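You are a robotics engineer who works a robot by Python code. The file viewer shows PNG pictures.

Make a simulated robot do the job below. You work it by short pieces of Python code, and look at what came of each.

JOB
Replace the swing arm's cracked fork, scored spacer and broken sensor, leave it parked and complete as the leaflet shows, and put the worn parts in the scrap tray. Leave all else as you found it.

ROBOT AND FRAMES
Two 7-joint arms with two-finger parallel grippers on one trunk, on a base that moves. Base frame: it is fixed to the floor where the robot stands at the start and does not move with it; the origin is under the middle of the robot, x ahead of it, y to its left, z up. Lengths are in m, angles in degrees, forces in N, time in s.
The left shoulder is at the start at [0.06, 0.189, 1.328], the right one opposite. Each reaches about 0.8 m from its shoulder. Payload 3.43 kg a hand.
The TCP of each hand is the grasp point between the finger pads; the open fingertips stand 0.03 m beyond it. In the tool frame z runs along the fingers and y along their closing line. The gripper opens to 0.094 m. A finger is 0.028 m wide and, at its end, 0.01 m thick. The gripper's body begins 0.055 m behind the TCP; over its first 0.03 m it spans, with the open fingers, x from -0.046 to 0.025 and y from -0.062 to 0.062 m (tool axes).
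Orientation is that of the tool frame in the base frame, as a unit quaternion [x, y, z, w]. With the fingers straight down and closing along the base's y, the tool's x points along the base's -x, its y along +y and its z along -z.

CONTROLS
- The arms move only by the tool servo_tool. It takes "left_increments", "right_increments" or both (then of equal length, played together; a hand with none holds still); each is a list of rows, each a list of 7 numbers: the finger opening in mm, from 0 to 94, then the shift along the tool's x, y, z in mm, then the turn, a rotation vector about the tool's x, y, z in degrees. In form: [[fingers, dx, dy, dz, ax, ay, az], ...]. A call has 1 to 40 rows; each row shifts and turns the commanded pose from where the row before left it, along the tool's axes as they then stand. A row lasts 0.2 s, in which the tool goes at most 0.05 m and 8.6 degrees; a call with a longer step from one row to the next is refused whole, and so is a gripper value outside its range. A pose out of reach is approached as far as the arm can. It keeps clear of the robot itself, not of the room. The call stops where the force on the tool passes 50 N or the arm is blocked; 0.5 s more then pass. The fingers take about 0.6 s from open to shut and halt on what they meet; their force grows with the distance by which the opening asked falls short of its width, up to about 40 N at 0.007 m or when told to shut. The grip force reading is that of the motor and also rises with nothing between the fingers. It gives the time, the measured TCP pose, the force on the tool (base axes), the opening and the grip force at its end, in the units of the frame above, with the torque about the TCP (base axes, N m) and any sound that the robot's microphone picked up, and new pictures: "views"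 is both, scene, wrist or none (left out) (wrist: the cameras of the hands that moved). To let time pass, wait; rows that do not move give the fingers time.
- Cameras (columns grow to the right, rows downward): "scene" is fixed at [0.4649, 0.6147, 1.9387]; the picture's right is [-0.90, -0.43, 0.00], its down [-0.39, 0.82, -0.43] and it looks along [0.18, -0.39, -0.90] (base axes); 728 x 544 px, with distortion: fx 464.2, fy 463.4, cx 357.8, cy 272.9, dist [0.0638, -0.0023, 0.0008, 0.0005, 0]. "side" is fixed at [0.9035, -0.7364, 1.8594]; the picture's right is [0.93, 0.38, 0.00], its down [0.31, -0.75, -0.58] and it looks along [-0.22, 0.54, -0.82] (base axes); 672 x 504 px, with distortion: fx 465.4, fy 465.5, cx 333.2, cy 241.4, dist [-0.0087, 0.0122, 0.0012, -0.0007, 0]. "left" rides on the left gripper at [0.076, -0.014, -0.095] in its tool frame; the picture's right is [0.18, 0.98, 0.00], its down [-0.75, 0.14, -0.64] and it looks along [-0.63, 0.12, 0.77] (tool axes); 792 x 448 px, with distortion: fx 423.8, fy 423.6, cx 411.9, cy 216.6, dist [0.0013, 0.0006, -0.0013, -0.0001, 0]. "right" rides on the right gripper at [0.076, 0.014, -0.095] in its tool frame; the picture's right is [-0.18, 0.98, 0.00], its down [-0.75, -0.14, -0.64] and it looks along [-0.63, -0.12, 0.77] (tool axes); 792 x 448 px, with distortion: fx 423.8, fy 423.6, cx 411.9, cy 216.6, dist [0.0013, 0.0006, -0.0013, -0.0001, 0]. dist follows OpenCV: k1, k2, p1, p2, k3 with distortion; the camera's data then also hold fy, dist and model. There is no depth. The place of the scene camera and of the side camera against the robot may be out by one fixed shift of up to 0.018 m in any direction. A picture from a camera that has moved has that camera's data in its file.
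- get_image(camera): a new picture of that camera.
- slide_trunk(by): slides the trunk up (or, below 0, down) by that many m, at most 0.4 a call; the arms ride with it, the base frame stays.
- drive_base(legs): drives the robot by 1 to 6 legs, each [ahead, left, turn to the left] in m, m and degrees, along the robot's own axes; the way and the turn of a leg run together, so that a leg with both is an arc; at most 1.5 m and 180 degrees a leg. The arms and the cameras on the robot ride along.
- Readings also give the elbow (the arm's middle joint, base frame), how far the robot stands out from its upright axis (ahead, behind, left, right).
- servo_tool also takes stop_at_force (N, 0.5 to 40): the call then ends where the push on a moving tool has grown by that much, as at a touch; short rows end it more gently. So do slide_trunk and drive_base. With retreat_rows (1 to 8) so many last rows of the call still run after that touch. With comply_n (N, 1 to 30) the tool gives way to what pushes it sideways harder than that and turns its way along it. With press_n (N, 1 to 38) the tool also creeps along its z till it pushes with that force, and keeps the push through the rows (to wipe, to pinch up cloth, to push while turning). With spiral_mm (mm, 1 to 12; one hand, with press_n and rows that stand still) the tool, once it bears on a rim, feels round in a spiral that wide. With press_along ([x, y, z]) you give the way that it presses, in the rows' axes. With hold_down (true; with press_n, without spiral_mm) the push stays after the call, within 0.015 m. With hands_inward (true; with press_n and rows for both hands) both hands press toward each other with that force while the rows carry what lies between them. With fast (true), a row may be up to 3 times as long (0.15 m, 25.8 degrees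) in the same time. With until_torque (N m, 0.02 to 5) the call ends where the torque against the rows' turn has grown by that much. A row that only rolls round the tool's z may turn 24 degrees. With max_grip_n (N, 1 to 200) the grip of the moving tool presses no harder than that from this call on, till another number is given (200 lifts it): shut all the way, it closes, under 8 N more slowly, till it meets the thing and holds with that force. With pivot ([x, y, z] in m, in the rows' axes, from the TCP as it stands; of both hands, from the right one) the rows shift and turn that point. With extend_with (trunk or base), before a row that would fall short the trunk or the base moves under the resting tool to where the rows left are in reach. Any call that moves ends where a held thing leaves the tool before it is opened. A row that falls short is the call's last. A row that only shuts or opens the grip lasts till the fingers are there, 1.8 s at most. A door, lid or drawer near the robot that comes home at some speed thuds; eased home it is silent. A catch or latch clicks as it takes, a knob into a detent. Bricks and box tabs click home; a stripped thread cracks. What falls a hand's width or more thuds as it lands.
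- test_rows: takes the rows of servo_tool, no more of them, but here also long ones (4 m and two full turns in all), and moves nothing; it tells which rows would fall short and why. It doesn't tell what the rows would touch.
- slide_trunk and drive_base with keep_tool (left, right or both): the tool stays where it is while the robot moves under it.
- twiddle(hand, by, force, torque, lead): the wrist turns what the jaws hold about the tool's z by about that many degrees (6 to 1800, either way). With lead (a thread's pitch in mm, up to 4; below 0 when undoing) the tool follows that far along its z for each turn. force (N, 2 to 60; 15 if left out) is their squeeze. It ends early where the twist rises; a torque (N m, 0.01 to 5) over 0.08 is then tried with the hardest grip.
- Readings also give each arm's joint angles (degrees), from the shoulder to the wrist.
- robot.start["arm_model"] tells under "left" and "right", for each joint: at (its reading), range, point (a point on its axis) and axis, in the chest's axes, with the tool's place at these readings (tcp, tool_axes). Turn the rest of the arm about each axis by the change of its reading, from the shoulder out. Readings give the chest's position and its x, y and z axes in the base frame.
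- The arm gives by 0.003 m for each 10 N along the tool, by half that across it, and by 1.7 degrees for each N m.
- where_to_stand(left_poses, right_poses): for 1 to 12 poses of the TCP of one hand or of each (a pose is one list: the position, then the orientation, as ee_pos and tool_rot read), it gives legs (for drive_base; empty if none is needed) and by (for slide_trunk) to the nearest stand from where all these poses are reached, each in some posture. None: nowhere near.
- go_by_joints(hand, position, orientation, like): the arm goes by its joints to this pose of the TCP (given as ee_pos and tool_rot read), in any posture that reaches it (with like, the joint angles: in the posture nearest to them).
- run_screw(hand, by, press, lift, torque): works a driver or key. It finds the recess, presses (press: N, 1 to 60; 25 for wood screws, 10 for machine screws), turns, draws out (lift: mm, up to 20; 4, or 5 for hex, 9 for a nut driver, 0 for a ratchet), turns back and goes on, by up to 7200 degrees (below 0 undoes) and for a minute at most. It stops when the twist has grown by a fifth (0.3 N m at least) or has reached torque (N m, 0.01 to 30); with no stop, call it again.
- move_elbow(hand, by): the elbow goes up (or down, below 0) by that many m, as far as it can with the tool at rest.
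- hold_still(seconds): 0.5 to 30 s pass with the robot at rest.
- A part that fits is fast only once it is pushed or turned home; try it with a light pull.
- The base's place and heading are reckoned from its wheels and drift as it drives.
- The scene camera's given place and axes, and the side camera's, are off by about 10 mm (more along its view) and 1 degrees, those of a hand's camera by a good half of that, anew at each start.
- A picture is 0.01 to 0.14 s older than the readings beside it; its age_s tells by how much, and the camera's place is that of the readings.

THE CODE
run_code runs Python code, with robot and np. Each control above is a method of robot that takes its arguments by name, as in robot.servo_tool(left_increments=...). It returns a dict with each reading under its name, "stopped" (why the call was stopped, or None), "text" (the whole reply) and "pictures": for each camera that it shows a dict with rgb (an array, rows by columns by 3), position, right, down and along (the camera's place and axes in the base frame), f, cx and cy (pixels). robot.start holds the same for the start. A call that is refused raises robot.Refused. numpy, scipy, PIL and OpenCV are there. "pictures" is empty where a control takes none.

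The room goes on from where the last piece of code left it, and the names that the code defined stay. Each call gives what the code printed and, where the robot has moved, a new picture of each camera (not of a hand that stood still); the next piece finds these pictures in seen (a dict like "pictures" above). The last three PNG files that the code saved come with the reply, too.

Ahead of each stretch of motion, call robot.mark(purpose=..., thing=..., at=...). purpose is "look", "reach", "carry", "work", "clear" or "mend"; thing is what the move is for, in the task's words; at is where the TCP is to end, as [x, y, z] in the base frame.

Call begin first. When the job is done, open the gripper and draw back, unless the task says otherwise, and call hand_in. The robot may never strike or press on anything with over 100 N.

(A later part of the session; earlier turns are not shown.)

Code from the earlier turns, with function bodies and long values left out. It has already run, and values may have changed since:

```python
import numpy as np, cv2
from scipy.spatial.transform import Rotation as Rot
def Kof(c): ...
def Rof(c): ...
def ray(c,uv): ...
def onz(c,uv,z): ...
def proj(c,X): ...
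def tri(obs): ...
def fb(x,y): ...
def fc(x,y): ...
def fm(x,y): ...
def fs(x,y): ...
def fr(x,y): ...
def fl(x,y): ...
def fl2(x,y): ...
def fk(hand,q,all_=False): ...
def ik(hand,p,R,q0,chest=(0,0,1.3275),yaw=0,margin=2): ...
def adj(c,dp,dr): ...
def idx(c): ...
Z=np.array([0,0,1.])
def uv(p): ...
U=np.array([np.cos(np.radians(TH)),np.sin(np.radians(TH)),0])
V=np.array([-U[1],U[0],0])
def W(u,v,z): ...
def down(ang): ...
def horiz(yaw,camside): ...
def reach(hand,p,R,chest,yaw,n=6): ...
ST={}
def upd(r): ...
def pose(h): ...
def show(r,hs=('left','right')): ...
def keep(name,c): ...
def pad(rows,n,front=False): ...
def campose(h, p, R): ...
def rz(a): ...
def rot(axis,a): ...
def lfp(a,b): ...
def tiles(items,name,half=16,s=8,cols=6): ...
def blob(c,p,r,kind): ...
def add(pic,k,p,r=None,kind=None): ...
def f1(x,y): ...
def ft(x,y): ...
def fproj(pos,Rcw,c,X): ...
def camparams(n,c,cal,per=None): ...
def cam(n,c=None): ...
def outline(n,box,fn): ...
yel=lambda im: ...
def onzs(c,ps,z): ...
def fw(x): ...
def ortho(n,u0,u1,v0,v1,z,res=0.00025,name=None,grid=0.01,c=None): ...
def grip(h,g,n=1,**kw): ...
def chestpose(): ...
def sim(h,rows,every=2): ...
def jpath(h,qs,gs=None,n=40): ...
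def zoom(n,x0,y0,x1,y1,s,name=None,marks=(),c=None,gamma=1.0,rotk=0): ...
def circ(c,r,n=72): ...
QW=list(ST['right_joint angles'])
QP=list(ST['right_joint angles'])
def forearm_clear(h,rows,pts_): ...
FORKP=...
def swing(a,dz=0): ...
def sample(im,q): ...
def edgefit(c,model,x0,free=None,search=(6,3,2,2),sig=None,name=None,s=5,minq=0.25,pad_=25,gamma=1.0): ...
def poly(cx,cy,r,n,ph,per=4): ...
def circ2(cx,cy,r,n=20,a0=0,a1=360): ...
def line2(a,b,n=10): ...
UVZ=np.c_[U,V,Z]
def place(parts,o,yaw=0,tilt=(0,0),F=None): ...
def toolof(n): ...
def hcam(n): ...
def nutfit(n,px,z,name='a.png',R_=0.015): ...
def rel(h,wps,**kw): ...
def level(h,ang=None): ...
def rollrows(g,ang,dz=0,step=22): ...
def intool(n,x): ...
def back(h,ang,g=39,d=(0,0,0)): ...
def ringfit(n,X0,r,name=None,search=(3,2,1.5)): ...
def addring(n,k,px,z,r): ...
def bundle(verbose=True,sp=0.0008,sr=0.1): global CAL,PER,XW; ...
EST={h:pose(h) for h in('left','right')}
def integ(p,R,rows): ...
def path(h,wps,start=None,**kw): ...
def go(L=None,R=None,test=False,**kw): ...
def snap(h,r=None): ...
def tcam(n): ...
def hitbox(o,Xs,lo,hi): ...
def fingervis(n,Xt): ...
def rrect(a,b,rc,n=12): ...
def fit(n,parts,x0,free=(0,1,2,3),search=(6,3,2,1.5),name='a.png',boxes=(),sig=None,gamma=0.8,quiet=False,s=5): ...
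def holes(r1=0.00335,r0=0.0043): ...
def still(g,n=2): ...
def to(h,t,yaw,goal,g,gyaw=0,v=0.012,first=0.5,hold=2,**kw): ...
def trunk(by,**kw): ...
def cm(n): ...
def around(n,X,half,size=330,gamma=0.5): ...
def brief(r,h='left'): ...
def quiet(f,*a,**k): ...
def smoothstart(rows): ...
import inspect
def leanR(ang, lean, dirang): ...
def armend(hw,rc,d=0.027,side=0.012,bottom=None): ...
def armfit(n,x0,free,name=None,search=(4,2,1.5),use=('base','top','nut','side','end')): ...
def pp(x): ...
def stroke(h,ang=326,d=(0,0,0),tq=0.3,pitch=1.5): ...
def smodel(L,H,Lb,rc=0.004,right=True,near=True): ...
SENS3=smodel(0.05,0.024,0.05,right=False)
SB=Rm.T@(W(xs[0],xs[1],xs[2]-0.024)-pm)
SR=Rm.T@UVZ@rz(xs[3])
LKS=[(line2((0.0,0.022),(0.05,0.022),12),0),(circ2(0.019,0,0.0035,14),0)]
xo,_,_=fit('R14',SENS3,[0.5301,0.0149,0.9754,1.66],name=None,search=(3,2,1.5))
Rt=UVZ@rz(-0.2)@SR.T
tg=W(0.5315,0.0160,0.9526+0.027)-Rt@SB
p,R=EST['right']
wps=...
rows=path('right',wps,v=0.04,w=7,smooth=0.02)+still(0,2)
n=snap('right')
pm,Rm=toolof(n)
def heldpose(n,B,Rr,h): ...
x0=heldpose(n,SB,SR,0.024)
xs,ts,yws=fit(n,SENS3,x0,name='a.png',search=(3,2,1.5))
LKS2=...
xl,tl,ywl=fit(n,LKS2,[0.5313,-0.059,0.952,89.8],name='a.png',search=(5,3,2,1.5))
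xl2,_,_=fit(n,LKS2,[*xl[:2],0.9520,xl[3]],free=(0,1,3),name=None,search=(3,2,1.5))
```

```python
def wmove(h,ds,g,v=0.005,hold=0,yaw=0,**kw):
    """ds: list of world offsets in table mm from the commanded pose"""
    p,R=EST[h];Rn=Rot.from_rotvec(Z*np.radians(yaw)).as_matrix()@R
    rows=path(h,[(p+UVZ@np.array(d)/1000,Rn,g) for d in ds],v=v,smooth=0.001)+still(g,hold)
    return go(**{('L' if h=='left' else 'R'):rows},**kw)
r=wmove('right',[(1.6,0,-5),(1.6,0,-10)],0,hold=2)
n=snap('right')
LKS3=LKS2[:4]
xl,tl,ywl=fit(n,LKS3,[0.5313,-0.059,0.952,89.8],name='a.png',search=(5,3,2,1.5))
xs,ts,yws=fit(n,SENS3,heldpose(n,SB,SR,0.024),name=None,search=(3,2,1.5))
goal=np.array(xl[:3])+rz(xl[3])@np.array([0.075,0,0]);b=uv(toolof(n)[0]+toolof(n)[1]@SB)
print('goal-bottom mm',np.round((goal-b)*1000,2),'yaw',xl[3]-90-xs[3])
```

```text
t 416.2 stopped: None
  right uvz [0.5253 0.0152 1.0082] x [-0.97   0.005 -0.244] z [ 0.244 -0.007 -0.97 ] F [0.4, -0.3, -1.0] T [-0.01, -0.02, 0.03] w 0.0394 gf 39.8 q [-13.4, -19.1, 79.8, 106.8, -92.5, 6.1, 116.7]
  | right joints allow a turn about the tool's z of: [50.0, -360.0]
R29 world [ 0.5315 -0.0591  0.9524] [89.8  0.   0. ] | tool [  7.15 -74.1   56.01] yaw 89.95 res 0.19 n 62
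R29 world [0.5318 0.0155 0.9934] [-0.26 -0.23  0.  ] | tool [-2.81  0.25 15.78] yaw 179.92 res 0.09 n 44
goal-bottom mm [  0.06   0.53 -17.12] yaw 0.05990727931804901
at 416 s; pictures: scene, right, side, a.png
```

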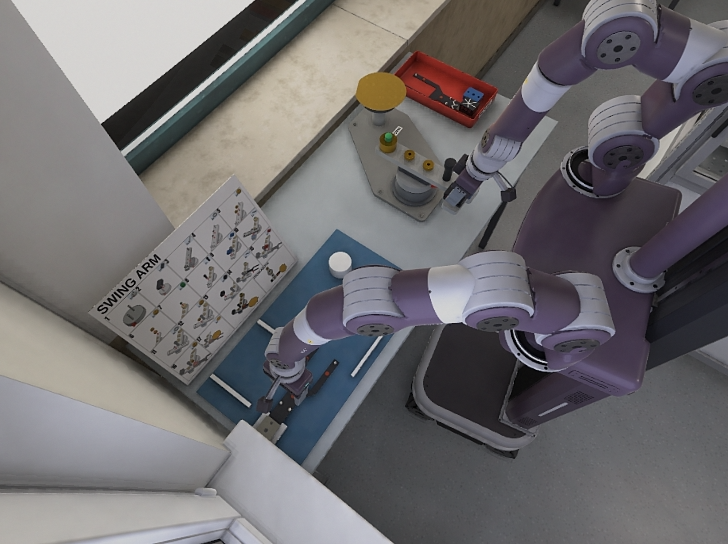

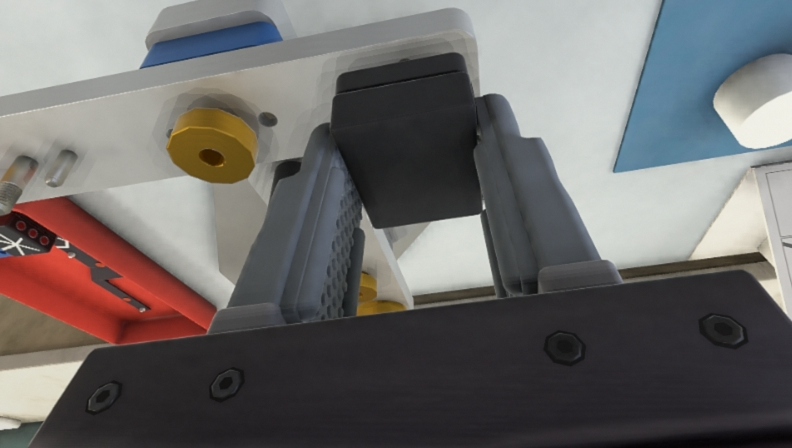

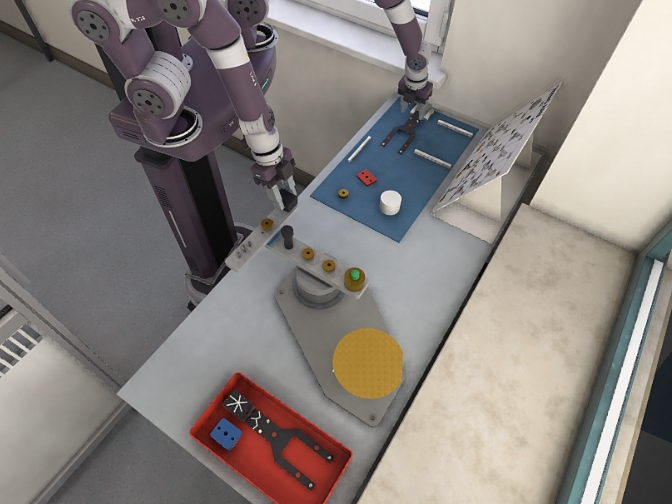

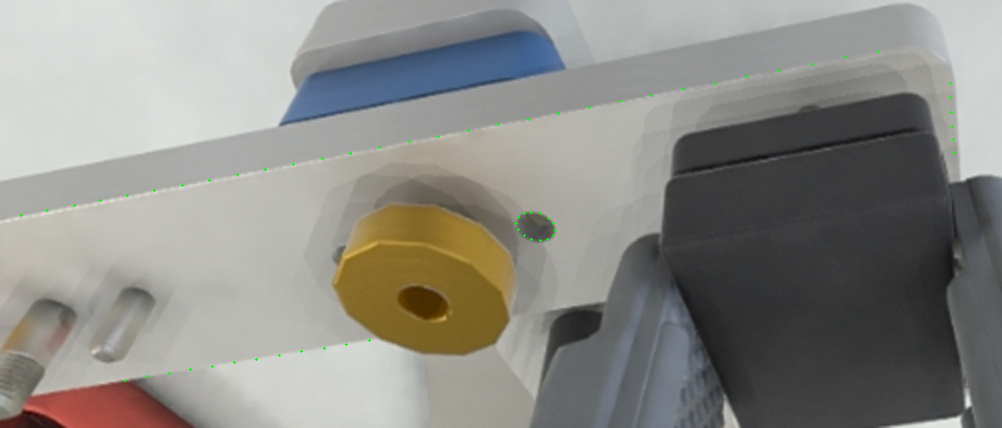

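```python
r=wmove('right',[(0.05,0.45,-3),(0.05,0.45,-19)],0,v=0.003,stop_at_force=5)
def senscheck(name='a.png'):
    n=snap('right')
    xl,tl,ywl=fit(n,[(line2((-0.07,0.022),(0.05,0.022),30),0)]+LKS2[1:4],[0.5313,-0.059,0.952,89.8],name=name,search=(5,3,2,1.5))
    xs,ts,yws=fit(n,SENS3,heldpose(n,SB,SR,0.024),name=None,search=(3,2,1.5))
    goal=np.array(xl[:3])+rz(xl[3])@np.array([0.075,0,0.024])
    print('goal-top mm',np.round((goal-xs[:3])*1000,2),'yaw',xl[3]-90-xs[3]);return n
n=senscheck()
```

```text
t 418.4 stopped: stopped in row 8 (right hand): the force on the tool changed by as much as was asked; the commanded pose now lies on the row's line, as far along as the tool got
  right uvz [0.525  0.0163 0.9921] x [-0.97   0.005 -0.244] z [ 0.244 -0.005 -0.97 ] F [-0.4, -2.0, -0.5] T [0.09, 0.02, 0.0] w 0.0394 gf 40.0 q [-13.5, -19.2, 85.4, 102.0, -98.4, 6.1, 122.8]
  | right joints allow a turn about the tool's z of: [50.0, -360.0]
  | heard: snap
  | stopped in row 8 (right hand): the force on the tool changed by as much as was asked; the commanded pose now lies on the row's line, as far along as the tool got
R30 world [ 0.5316 -0.0594  0.9509] [89.87  0.    0.  ] | tool [  3.02 -75.04  40.36] yaw 89.86 res 0.13 n 55
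R30 world [0.5317 0.016  0.9759] [-0.25 -0.08  0.07] | tool [-2.8   0.27 15.77] yaw 179.93 res 0.08 n 44
goal-top mm [ 0.06 -0.38 -1.02] yaw 0.12018127187902714
at 418 s; pictures: scene, right, side, a.png
```

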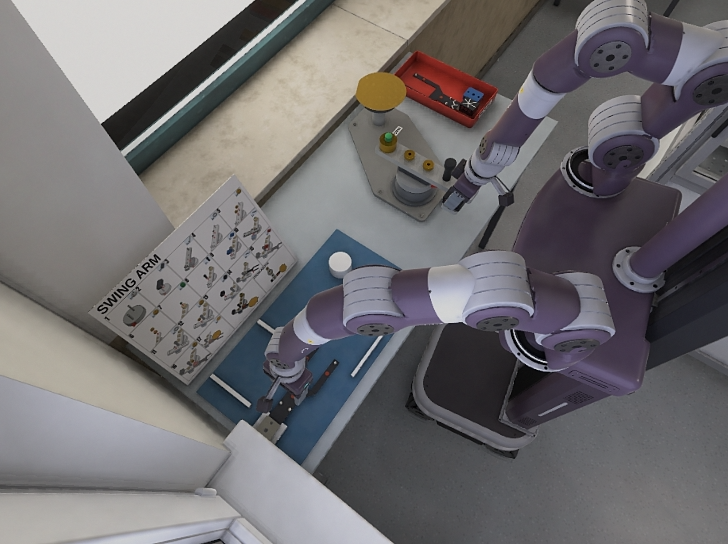

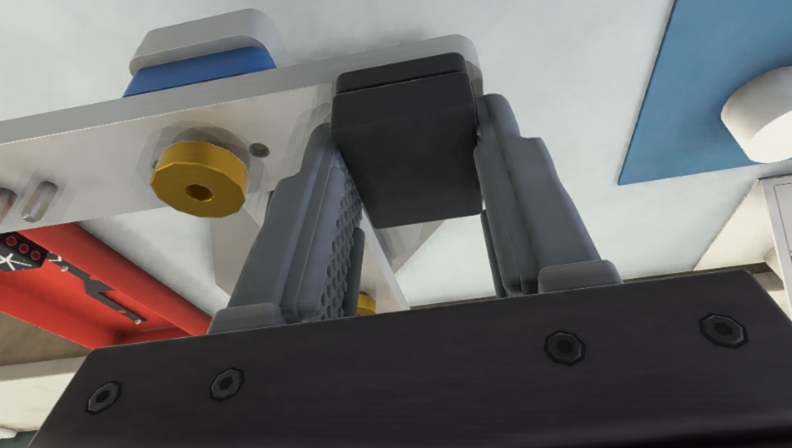

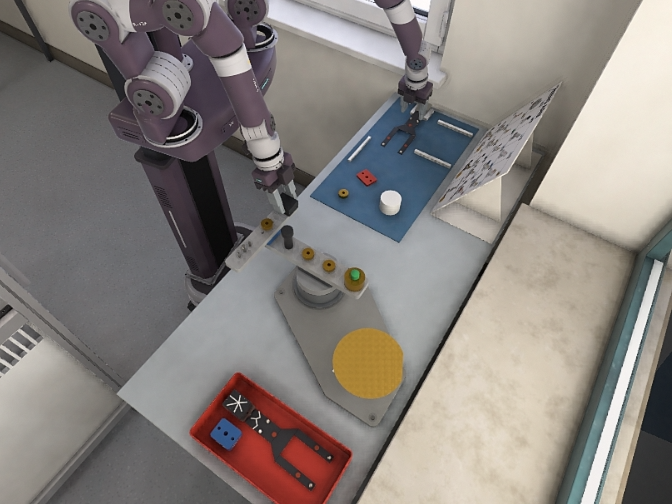

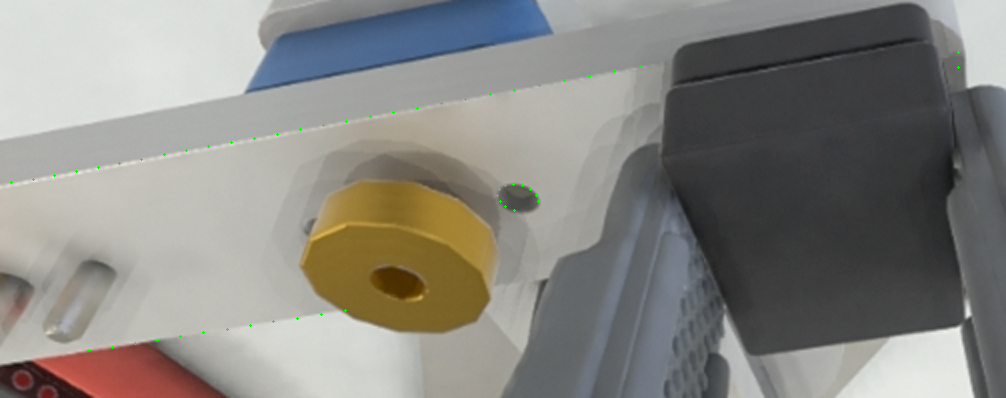

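```python
robot.mark(purpose='work',thing='new sensor',at=list(pose('right')[0]))
r=wmove('right',[(0,-0.3,-3.3)],0,v=0.0015,hold=2);print(r.get('right_mean force'))
n=senscheck()
r=wmove('right',[(0,0,4.3)],0,v=0.002,hold=3);print(r.get('right_mean force'))
n=senscheck('b.png')
```

```text
t 419.7 stopped: None
  right uvz [0.5249 0.0163 0.992 ] x [-0.97   0.006 -0.244] z [ 0.244 -0.005 -0.97 ] F [-1.1, 1.6, 7.6] T [0.09, 0.04, -0.02] w 0.0394 gf 40.1 q [-13.3, -18.8, 85.2, 102.0, -100.6, 6.1, 124.8]
  | right joints allow a turn about the tool's z of: [40.0, -360.0]
[-0.83, 0.73, 7.57]
R31 world [ 0.5315 -0.0592  0.951 ] [89.9  0.   0. ] | tool [  3.08 -74.93  40.17] yaw 89.87 res 0.13 n 55
R31 world [0.5316 0.016  0.9759] [-0.2  -0.08  0.04] | tool [-2.8   0.28 15.77] yaw 179.91 res 0.07 n 44
goal-top mm [-0.02 -0.29 -0.86] yaw 0.09443698514478718
t 421.2 stopped: None
  right uvz [0.5249 0.0161 0.9922] x [-0.97   0.004 -0.242] z [ 0.241 -0.003 -0.97 ] F [-1.5, 1.1, -5.3] T [0.12, -0.01, 0.01] w 0.0394 gf 39.9 q [-13.3, -17.9, 85.2, 101.7, -107.2, 6.2, 131.4]
  | right joints allow a turn about the tool's z of: [50.0, -360.0]
[-1.73, 1.88, -5.35]
R32 world [ 0.5316 -0.0595  0.9509] [89.89  0.    0.  ] | tool [  2.98 -75.05  40.39] yaw 89.88 res 0.13 n 55
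R32 world [0.5316 0.0159 0.976 ] [-0.18 -0.02  0.13] | tool [-2.8   0.3  15.76] yaw 179.92 res 0.07 n 44
goal-top mm [ 0.13 -0.41 -1.12] yaw 0.07126754271678246
at 421 s; pictures: scene, side, a.png, b.png
```

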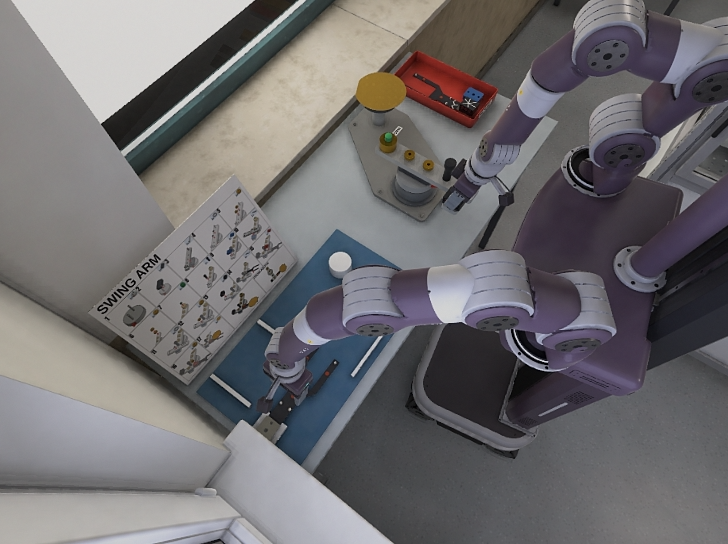

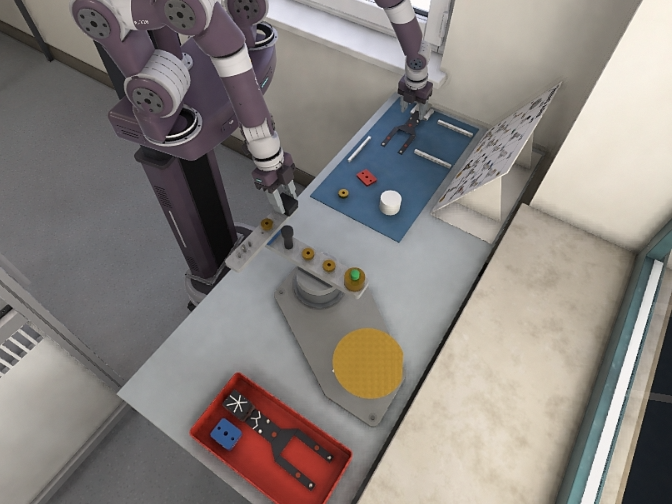

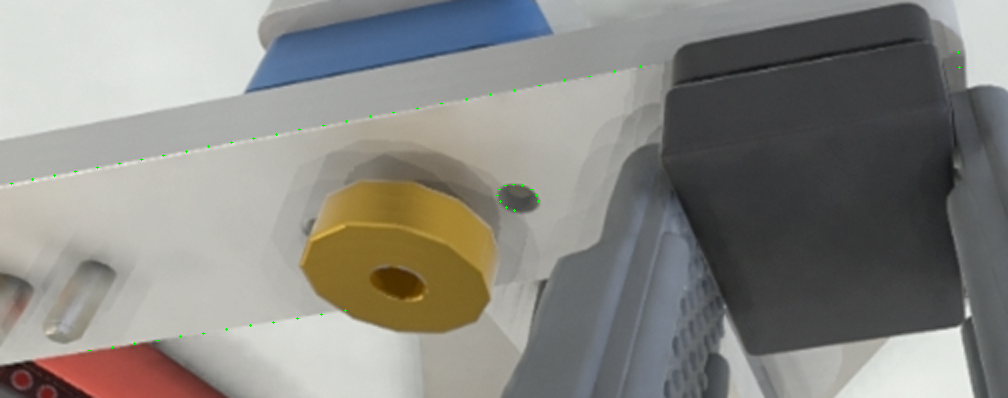

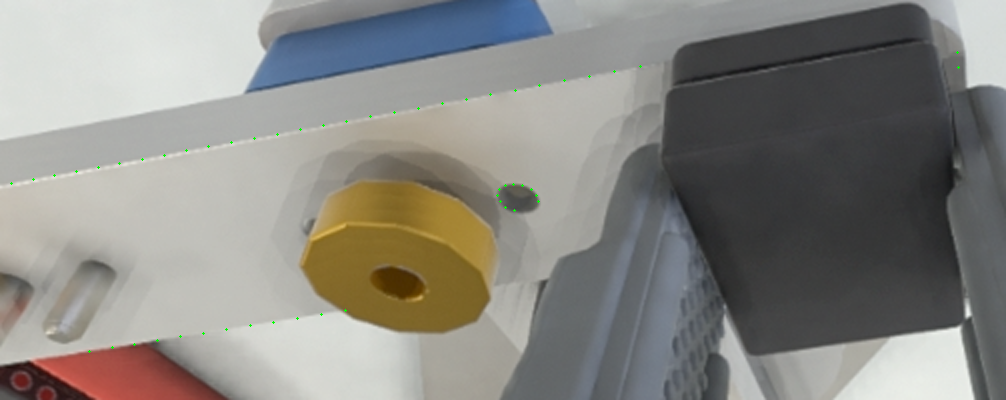

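```python
ch=np.array(ST['chest position']);q0=np.array(ST['right_joint angles']);print(ch,q0)
p,R=EST['right']
q1,e,a=ik('right',p+Z*0.06,R,q0,ch,0);print(np.round(q1),e)
for tcp,yaw in(((0.70,-0.56,1.06),0),((0.68,-0.58,1.08),-10),((0.72,-0.52,1.06),5),((0.62,-0.62,1.08),-20)):
    q,e,a=ik('right',W(*tcp),horiz(yaw,-1),np.array([70,70,30,50,-72,-70,-56.]),ch,0)
    P_=fk('right',q,True)[2]+ch;print(tcp,yaw,np.round(q),round(e,1),'wrist',np.round(uv(P_[5]),3),'elbow',np.round(uv(P_[3]),3))
for q in(QP,QW):
    P_=fk('right',np.array(q),True)[2]+ch;print('wrist',np.round(uv(P_[5]),3),'elbow',np.round(uv(P_[3]),3),uv(fk('right',np.array(q))[0]+ch))
print(FORKP if len(FORKP)<12 else np.round([uv(a) for a in FORKP[::max(1,len(FORKP)//8)]],3))
```

```text
[0.2184 0.0676 1.2702] [ -13.3  -17.9   85.2  101.7 -107.2    6.2  131.4]
[ -13.  -10.   57.  122. -102.    6.  126.] 0.00023327493159535327
(0.7, -0.56, 1.06) 0 [ 79.  88.  12.  32. -75. -74. -44.] 0.0 wrist [ 0.495 -0.56   1.06 ] elbow [ 0.411 -0.352  1.214]
(0.68, -0.58, 1.08) -10 [ 80.  75.  22.  41. -66. -70. -52.] 0.0 wrist [ 0.478 -0.544  1.08 ] elbow [ 0.404 -0.352  1.258]
(0.72, -0.52, 1.06) 5 [ 76.  83.  17.  36. -75. -76. -48.] 0.0 wrist [ 0.516 -0.538  1.06 ] elbow [ 0.425 -0.344  1.229]
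(0.62, -0.62, 1.08) -20 [ 86.  72.  25.  44. -61. -68. -56.] 0.0 wrist [ 0.427 -0.55   1.08 ] elbow [ 0.375 -0.359  1.267]
wrist [ 0.658 -0.351  0.933] elbow [ 0.51  -0.234  1.13 ] [ 0.8356 -0.2481  0.9336]
wrist [ 0.241 -0.314  0.951] elbow [ 0.244 -0.302  1.223] [ 0.4457 -0.2964  0.9531]
[[ 0.488 -0.37   0.957]
 [ 0.488 -0.352  0.957]
 [ 0.488 -0.334  0.957]
 [ 0.488 -0.315  0.957]
 [ 0.488 -0.297  0.957]
 [ 0.488 -0.279  0.957]
 [ 0.547 -0.25   0.957]
 [ 0.547 -0.204  0.957]
 [ 0.528 -0.144  0.99 ]]
at 421 s; pictures: none, as the robot has not moved
```

```python
p,R=EST['right']
robot.mark(purpose='clear',thing='new sensor',at=list(p+Z*0.075-V*0.03))
rows=[[52,0,0,0,0,0,0]]*2+path('right',[(p+Z*0.045,R,52),(p+Z*0.08-V*0.03+U*0.01,R,40)],v=0.03,g0=52,smooth=0.015)
r=go(R=rows)
ch=np.array(ST['chest position']);q0=np.array(ST['right_joint angles'])
QPK,e,a=ik('right',W(0.70,-0.56,1.07),horiz(0,-1),np.array([79,88,12,32,-75,-74,-44.]),ch,0)
for s in np.linspace(0,1,11):
    q=q0+(QPK-q0)*s;a,b,P_=fk('right',q,True);P_=P_+ch
    print(round(s,1),'tip',np.round(uv(a+ch+b[:,2]*0.03),3),'cam',np.round(uv(a+ch+b@[0.076,0.014,-0.095]),3),'wrist',np.round(uv(P_[5]),3),'elbow',np.round(uv(P_[3]),3))
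```

```text
t 424.6 stopped: None
  right uvz [ 0.5352 -0.0157  1.0706] x [-0.969  0.002 -0.245] z [ 0.245 -0.002 -0.969] F [-0.4, 0.3, -0.8] T [-0.03, 0.02, -0.02] w 0.04 gf 0.1 q [-3.9, -9.8, 49.4, 127.6, -103.7, 4.0, 118.4]
  | right joints allow a turn about the tool's z of: [120.0, -350.0]
0.0 tip [ 0.541 -0.016  1.044] cam [ 0.437 -0.001  1.146] wrist [ 0.483 -0.015  1.272] elbow [ 0.392 -0.039  1.528]
0.1 tip [ 0.6   -0.014  1.041] cam [ 0.493 -0.019  1.141] wrist [ 0.539 -0.037  1.266] elbow [ 0.431 -0.049  1.516]
0.2 tip [ 0.663 -0.029  1.038] cam [ 0.551 -0.053  1.13 ] wrist [ 0.59  -0.074  1.257] elbow [ 0.466 -0.07   1.5  ]
0.3 tip [ 0.725 -0.062  1.037] cam [ 0.606 -0.103  1.113] wrist [ 0.632 -0.124  1.243] elbow [ 0.495 -0.1    1.478]
0.4 tip [ 0.78  -0.112  1.037] cam [ 0.655 -0.166  1.093] wrist [ 0.661 -0.186  1.226] elbow [ 0.516 -0.138  1.452]
0.5 tip [ 0.823 -0.178  1.04 ] cam [ 0.694 -0.241  1.073] wrist [ 0.674 -0.255  1.205] elbow [ 0.526 -0.18   1.421]
0.6 tip [ 0.847 -0.256  1.043] cam [ 0.719 -0.325  1.055] wrist [ 0.671 -0.327  1.181] elbow [ 0.524 -0.225  1.387]
0.7 tip [ 0.851 -0.339  1.049] cam [ 0.724 -0.413  1.044] wrist [ 0.65  -0.398  1.155] elbow [ 0.51  -0.267  1.349]
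0.8 tip [ 0.832 -0.422  1.055] cam [ 0.708 -0.5    1.041] wrist [ 0.612 -0.463  1.127] elbow [ 0.486 -0.304  1.31 ]
0.9 tip [ 0.791 -0.498  1.062] cam [ 0.668 -0.577  1.045] wrist [ 0.56  -0.518  1.099] elbow [ 0.452 -0.334  1.268]
1.0 tip [ 0.73 -0.56  1.07] cam [ 0.605 -0.636  1.056] wrist [ 0.495 -0.56   1.07 ] elbow [ 0.411 -0.353  1.227]
at 425 s; pictures: scene, right, side
```

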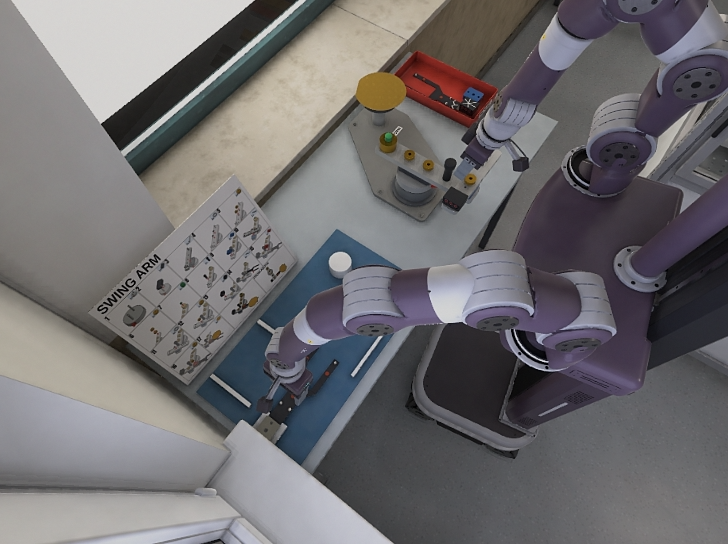

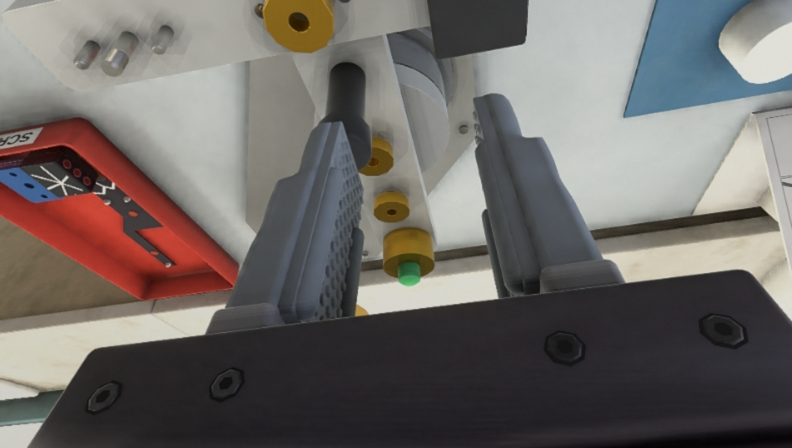

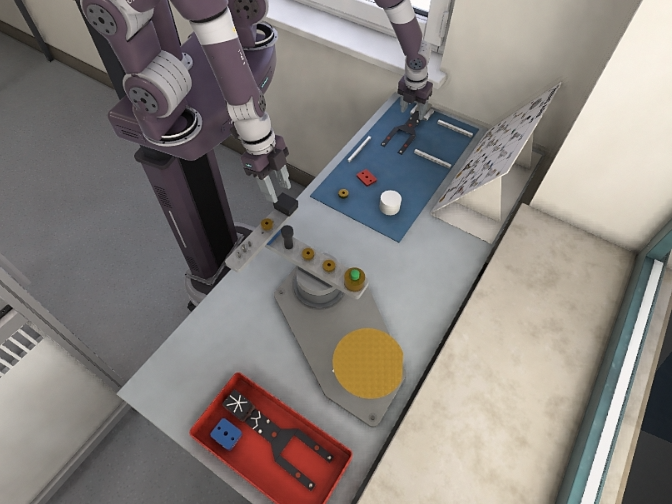

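```python
n=snap('right');c=hcam(n);c2=cam('sc30')
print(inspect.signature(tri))
def tri2(ca,pa,cb,pb):
    A=np.zeros((3,3));b=np.zeros(3)
    for c_,p_ in((ca,pa),(cb,pb)):
        o=c_['position'];d=onz(c_,p_,0.5)-o;d/=np.linalg.norm(d);M=np.eye(3)-np.outer(d,d);A+=M;b+=M@o
    return np.linalg.solve(A,b)
hub=uv(tri2(c,(410,280),c2,(388.5,135.5)));print('hub top',hub)
if hub[2]<1.005:
    try:
        robot.mark(purpose='clear',thing='new sensor',at=list(W(0.70,-0.56,1.07)))
        r=upd(robot.go_by_joints(hand='right',position=list(map(float,W(0.70,-0.56,1.07))),orientation=list(map(float,Rot.from_matrix(horiz(0,-1)).as_quat())),like=list(map(float,QPK))));show(r,['right'])
        EST['right']=(W(0.70,-0.56,1.07),horiz(0,-1))
    except robot.Refused as e: print('refused',e)
```

```text
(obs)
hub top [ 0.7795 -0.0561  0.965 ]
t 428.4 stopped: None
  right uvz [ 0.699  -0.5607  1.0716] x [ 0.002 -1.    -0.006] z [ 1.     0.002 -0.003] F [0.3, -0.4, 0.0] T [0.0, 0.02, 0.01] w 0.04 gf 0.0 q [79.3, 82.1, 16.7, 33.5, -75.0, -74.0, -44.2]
at 428 s; pictures: scene, right, side
```

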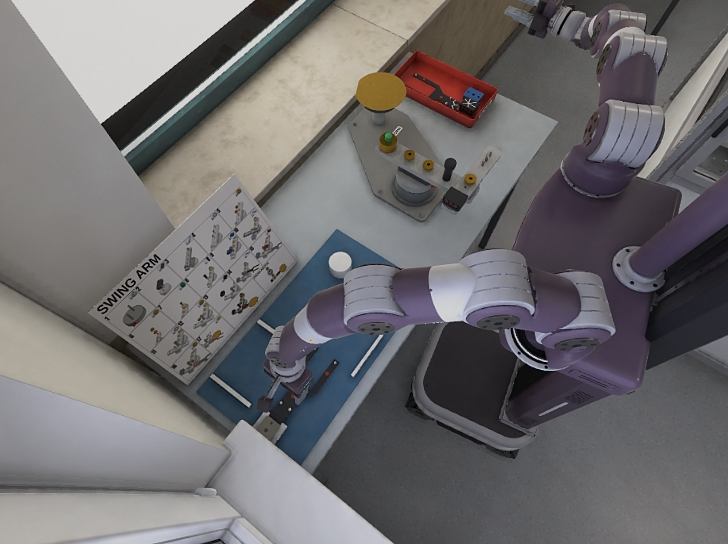

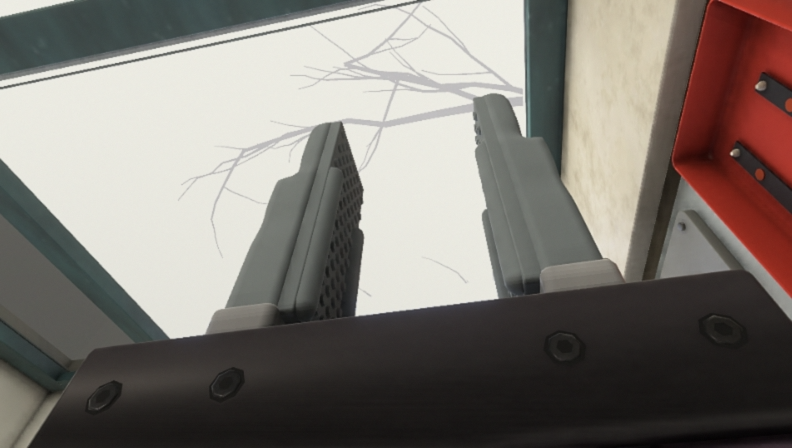

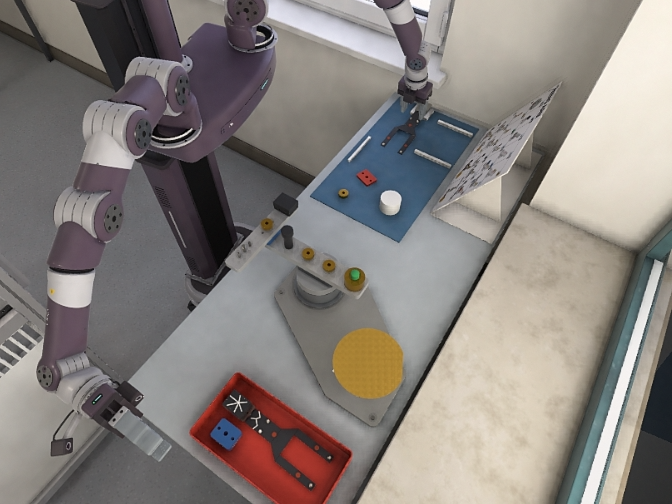

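```python
n=snap('left');NF=n;c=hcam(n);c1=hcam('L1')
pts={'pad':((410.5,108),(620+464/5,20+515/5)),'padR':((439.5,270.5),(620+218/5,20+201/5)),'innerR':((446,184),(620+412/5,20+346/5)),'innerL':((350,170),(620+236/5,20+548/5)),'pinL':((390,35),(620+522/5,20+616/5)),'pinR':((454,46),(620+625/5,20+511/5)),'tipR':((428.5,313),(620+73/5,20+132/5))}
for k,(a,b) in pts.items(): print(k,np.round(uv(tri2(c,a,c1,b)),4))
zoom(n,300,0,520,200,5,name='a.png',gamma=0.7);zoom(n,290,160,500,330,5,name='b.png',gamma=0.7);
zoom('R5',480,0,600,230,5,name='c.png',gamma=0.7);
```

```text
pad [0.5845 0.6164 0.8149]
padR [0.5841 0.5308 0.8128]
innerR [0.5843 0.5833 0.8143]
innerL [0.5839 0.579  0.8193]
pinL [0.5838 0.6423 0.8214]
pinR [0.5842 0.6452 0.8178]
tipR [0.5845 0.4977 0.8106]
at 428 s; pictures: a.png, b.png, c.png
```

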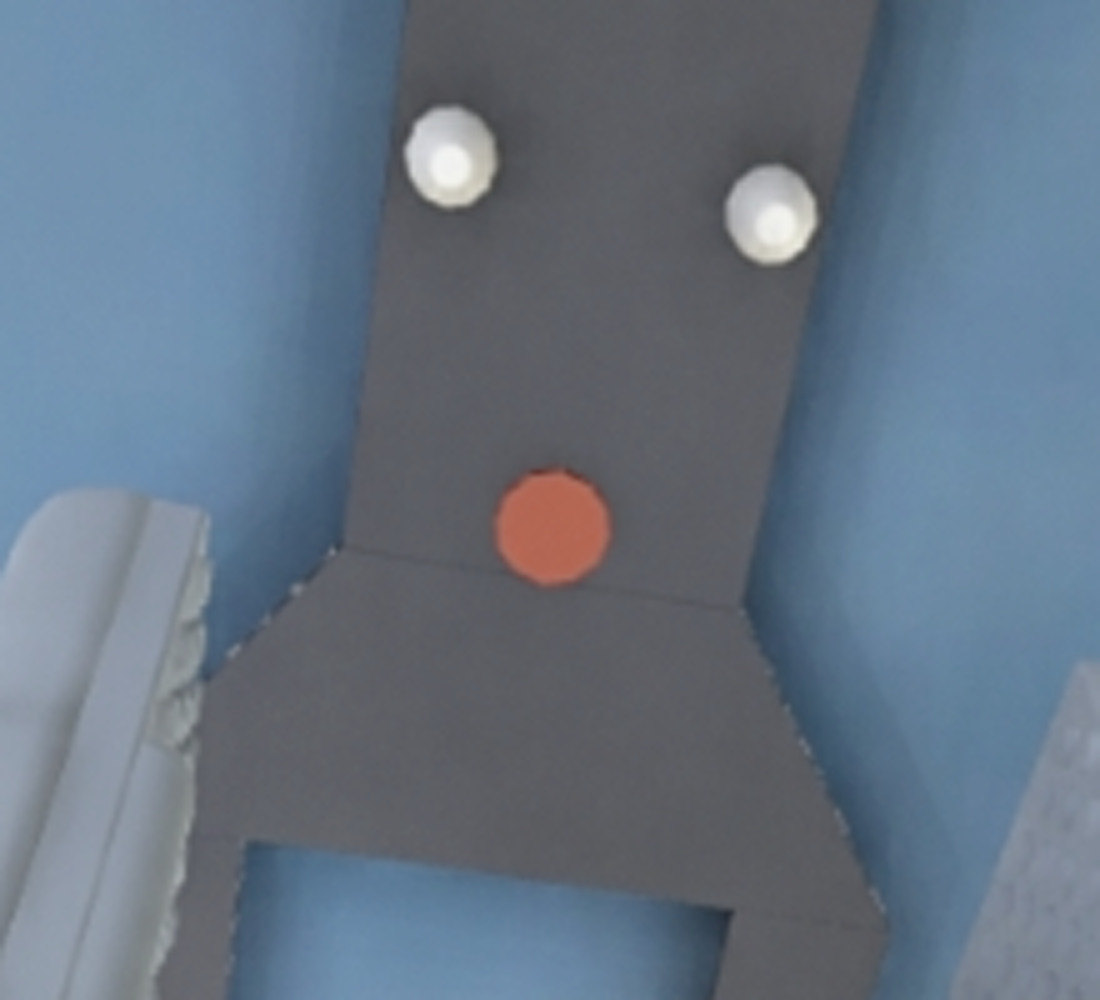

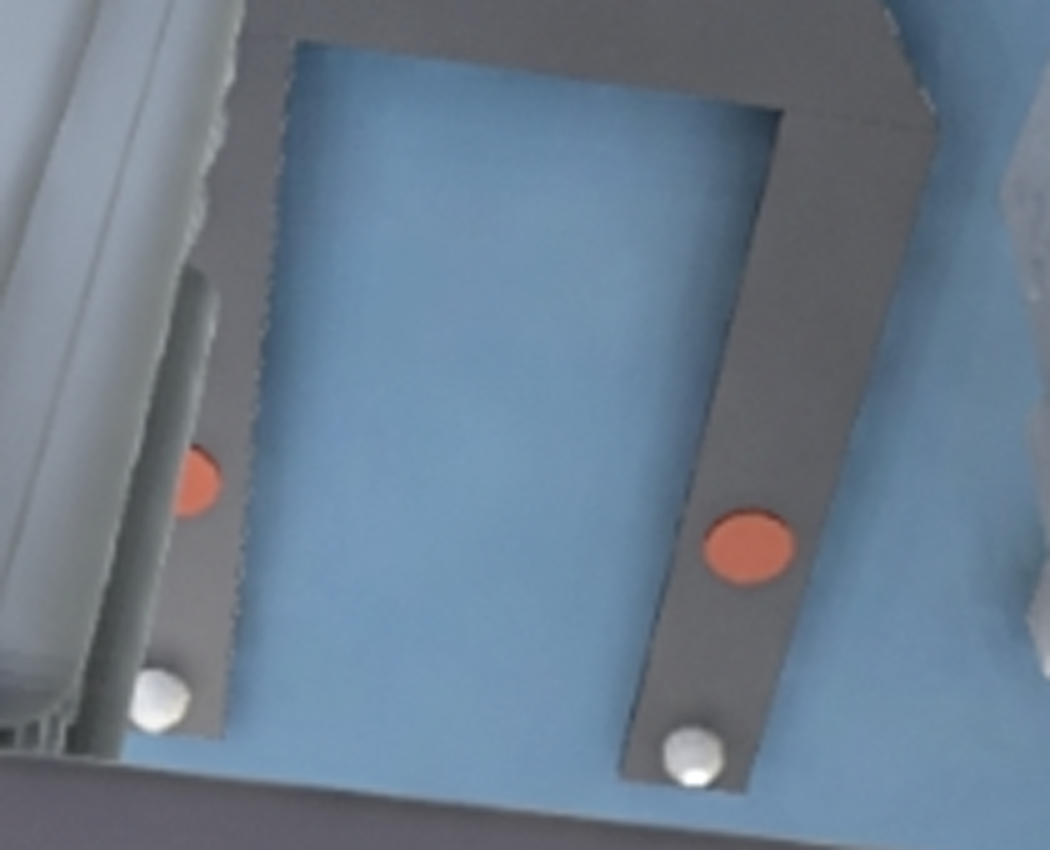

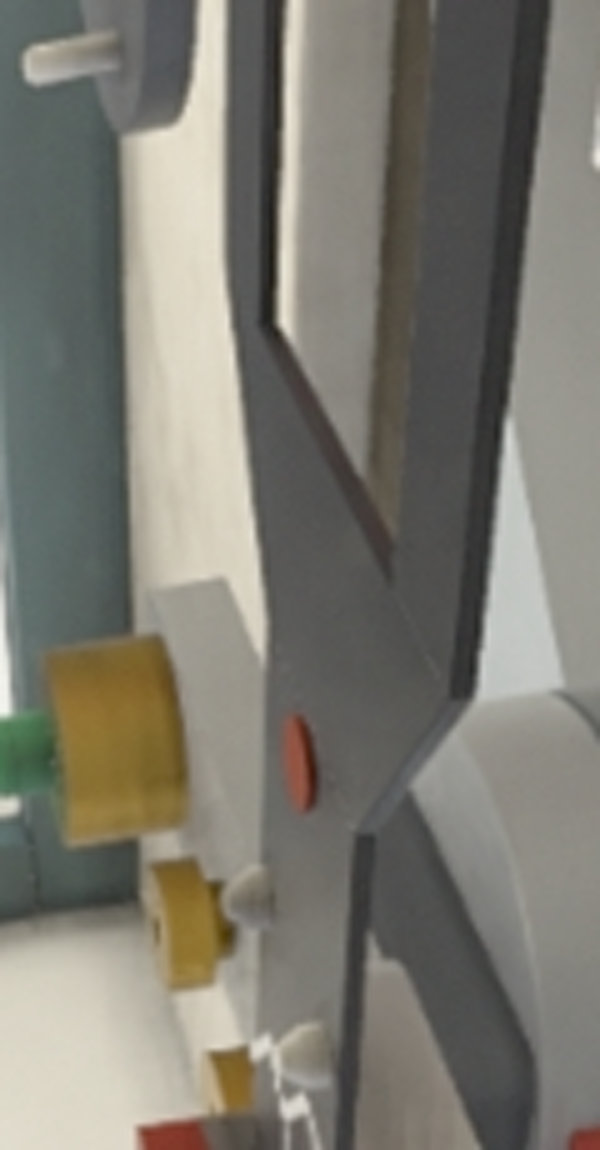

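```python
pts={'pad':((410.5,105.5),(620+464/5,20+515/5)),'innerL':((349.5,168.5),(620+412/5,20+346/5)),'innerR':((446.5,182),(620+236/5,20+548/5)),'pinL':((390,33),(620+625/5,20+511/5)),'pinR':((454,45),(620+522/5,20+616/5)),'tipL':((321.5,300),(620+73/5,20+132/5)),'neckL':((368.7,109.6),(620+511/5,20+426/5)),'neckR':((448.7,121.6),(620+373/5,20+578/5)),'outR':((477.5,185.3),(620+185/5,20+610/5))}
for k,(a,b) in pts.items(): print(k,np.round(uv(tri2(c,a,c1,b)),4))
def blade(nw=0.018,n1=0.1,b1=0.13,wi=0.024,wo=0.04,tp=0.2235,pd=0.095,pt=0.184,pn=0.067,parts='all'):
    ps=[(line2((0.055,s*nw),(n1-0.002,s*nw),10),0) for s in(1,-1)]+[(line2((n1+0.003,s*(nw+(wo-nw)*.1)),(b1-0.003,s*(wo-(wo-nw)*.1)),6),0) for s in(1,-1)]
    ps+=[(line2((b1,-wi+0.002),(b1,wi-0.002),10),0),(circ2(pd,0,0.005,12),0.001)]
    ps+=[(line2((b1+0.005,s*w),(tp-0.003,s*w),10),0) for s in(1,-1) for w in(wi,wo)]+[(line2((tp,s*(wi+.002)),(tp,s*(wo-.002)),4),0) for s in(1,-1)]+[(circ2(pt,s*0.032,0.005,10),0.001) for s in(1,-1)]
    return ps
x,t,yw=fit(n,blade(),[0.5842,0.711,0.8205,-90,3.7,0],free=(0,1,2,3,4),name='a.png',search=(6,3,2,1.5))
```

```text
pad [0.5845 0.6173 0.8141]
innerL [0.5612 0.5816 0.8108]
innerR [0.6087 0.582  0.8107]
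pinL [0.5714 0.6449 0.8164]
pinR [0.5974 0.645  0.8167]
tipL [0.5532 0.4937 0.8076]
neckL [0.5666 0.6119 0.8123]
neckR [0.6029 0.6125 0.8125]
outR [0.6243 0.5827 0.8108]
L69 world [0.5837 0.7122 0.8162] [-89.7    2.25   0.  ] | tool [85.88 -3.98 94.98] yaw 179.27 res 0.27 n 101
at 428 s; pictures: a.png
```

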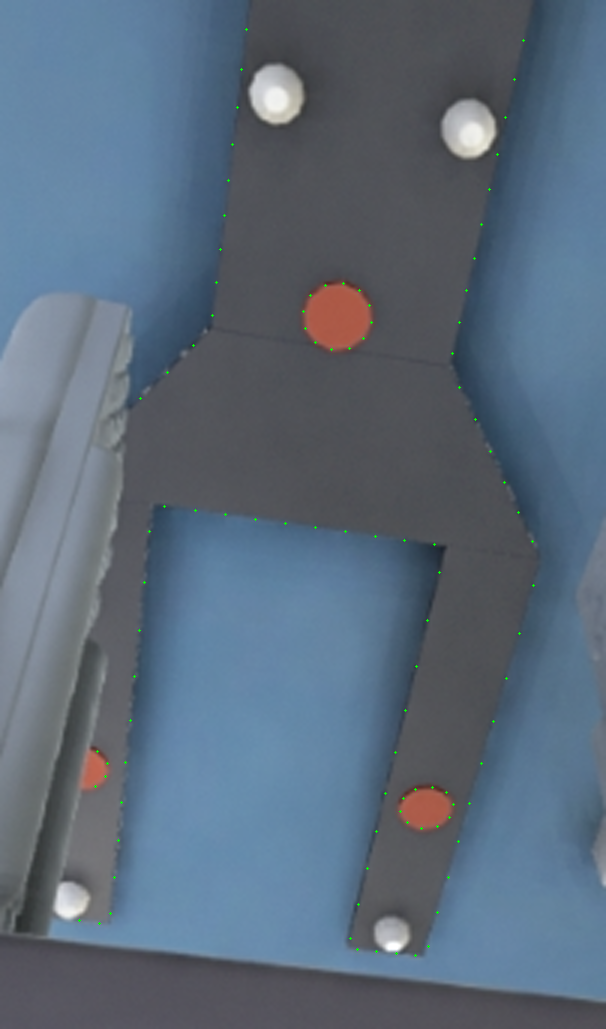

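```python
def bladept(x,s,dz=0):
    Rb=Rot.from_rotvec([*np.radians(x[4:6]),0]).as_matrix()@rz(x[3]);return W(*(x[:3]+Rb@[s,0,dz]))
pm,Rm=toolof(n);RFt=leanR(x[3]+180,10,x[3])
tipg=bladept(x,0.083,-0.0046);print(uv(tipg))
d=tipg-RFt[:,2]*(0.0296+0.014)-pm;p,R=EST['left'];Rn=R@Rm.T@RFt
robot.mark(purpose='reach',thing='new fork',at=list(tipg-RFt[:,2]*0.0296))
rows=path('left',[(p+d,Rn,50)],v=0.014,smooth=0.003)+still(50,2)
r=go(L=rows)
n=snap('left');x,t,yw=fit(n,blade(),x,free=(0,1,2,3,4),name='a.png',search=(6,3,2,1.5))
pm,Rm=toolof(n);print(Rm.T@(bladept(x,0.083,-0.0046)-pm)*1000)
```

```text
[0.5841 0.6294 0.8083]
t 429.9 stopped: None
  left uvz [0.5838 0.6217 0.8528] x [0.002 0.984 0.177] z [ 0.001  0.177 -0.984] F [-0.7, 0.2, 0.3] T [-0.03, -0.02, -0.02] w 0.0501 gf 0.1 q [26.9, 66.9, 29.1, 56.3, -20.9, 22.7, -109.1]
  | left joints allow a turn about the tool's z of: [60.0, -290.0]
L70 world [0.5841 0.7115 0.8185] [-89.58   3.57   0.  ] | tool [82.34  0.   47.74] yaw 179.59 res 0.2 n 60
[-0.632   0.5969 42.6286]
at 430 s; pictures: scene, left, side, a.png
```

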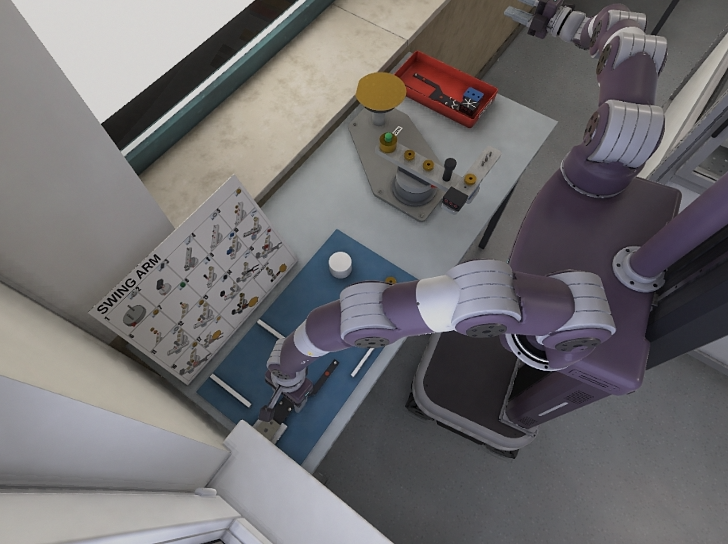

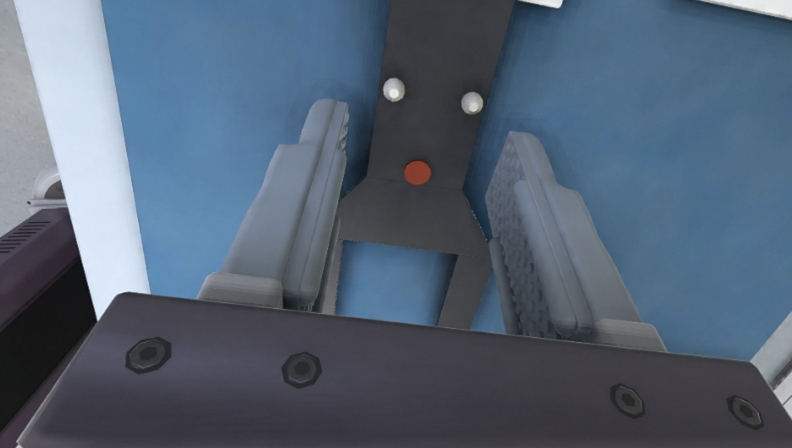

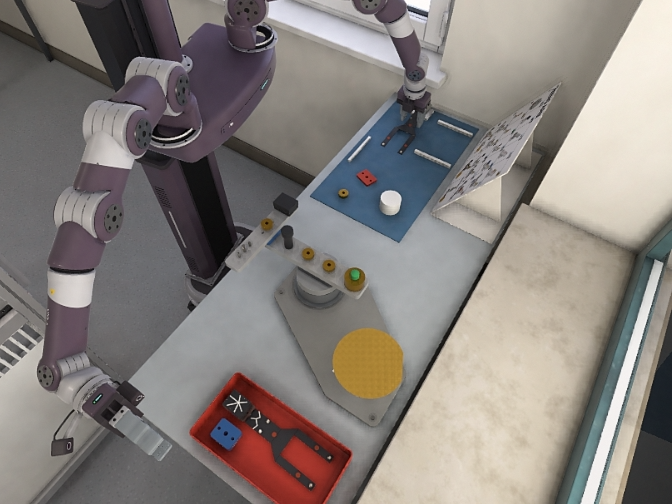

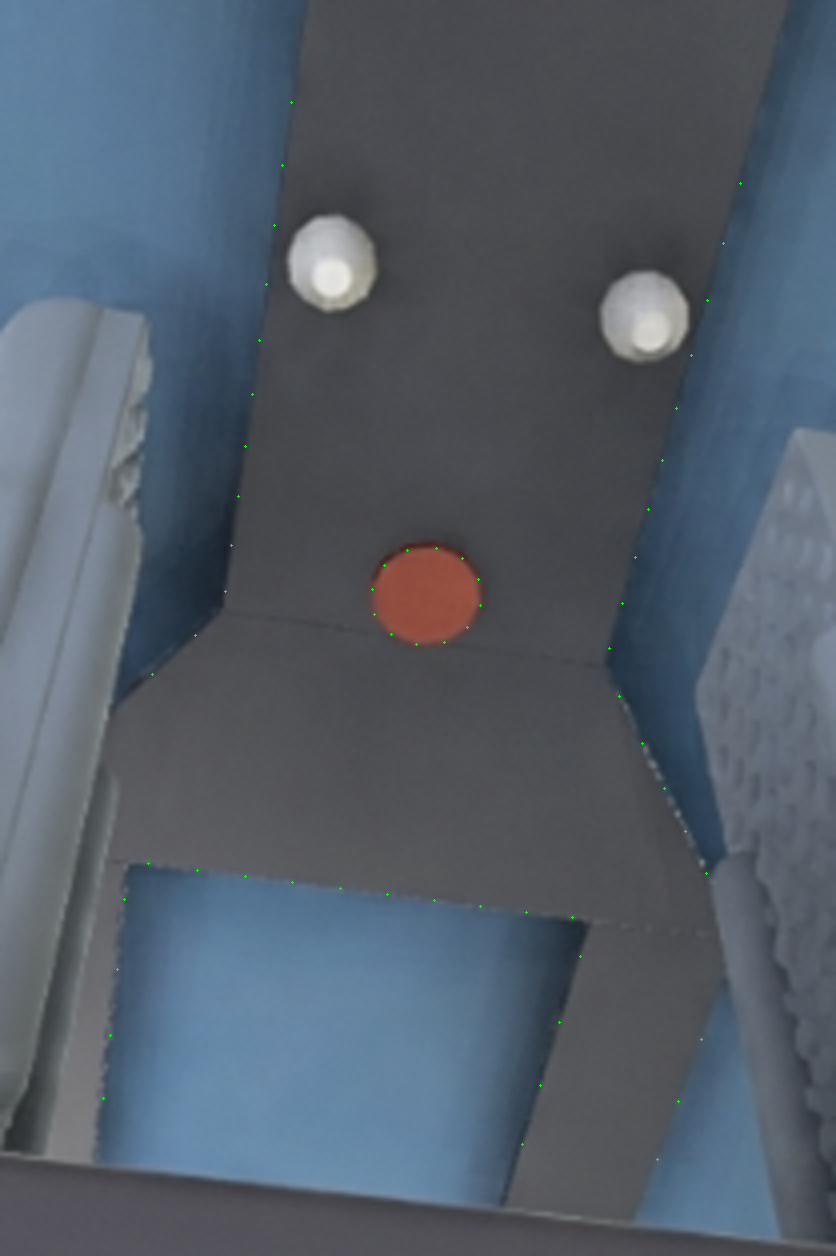

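```python
rows=rel('left',[(0.2,0.8,13.8,0,47)],v=0.004,smooth=0.001)
r=go(L=rows,stop_at_force=3)
if not r['stopped']:
    r=grip('left',0,max_grip_n=25)
n=snap('left');x,t,yw=fit(n,blade(),x,free=(0,1,2,3,4),name='a.png',search=(6,3,2,1.5))
pm,Rm=toolof(n);print(Rm.T@(bladept(x,0.083,0)-pm)*1000);XF0=x;NF0=n
```

```text
t 431.3 stopped: None
  left uvz [0.5853 0.623  0.8376] x [-0.006  0.984  0.178] z [-0.004  0.178 -0.984] F [0.4, 0.6, -0.2] T [0.0, 0.01, -0.01] w 0.0477 gf 0.0 q [26.9, 70.3, 28.0, 53.7, -20.9, 23.1, -108.9]
  | left joints allow a turn about the tool's z of: [60.0, -290.0]
t 432.2 stopped: None
  left uvz [0.5853 0.6235 0.838 ] x [-0.006  0.985  0.174] z [-0.002  0.174 -0.985] F [0.0, 0.0, -0.5] T [-0.08, 0.01, 0.0] w 0.0355 gf 22.3 q [27.1, 70.4, 27.7, 53.8, -20.1, 23.2, -109.8]
  | left joints allow a turn about the tool's z of: [60.0, -290.0]
L71 world [0.5845 0.7114 0.8176] [-89.51   3.11   0.  ] | tool [81.78 -0.39 34.56] yaw 179.78 res 0.22 n 37
[-0.62   -0.0725 24.6069]
at 432 s; pictures: scene, left, side, a.png
```

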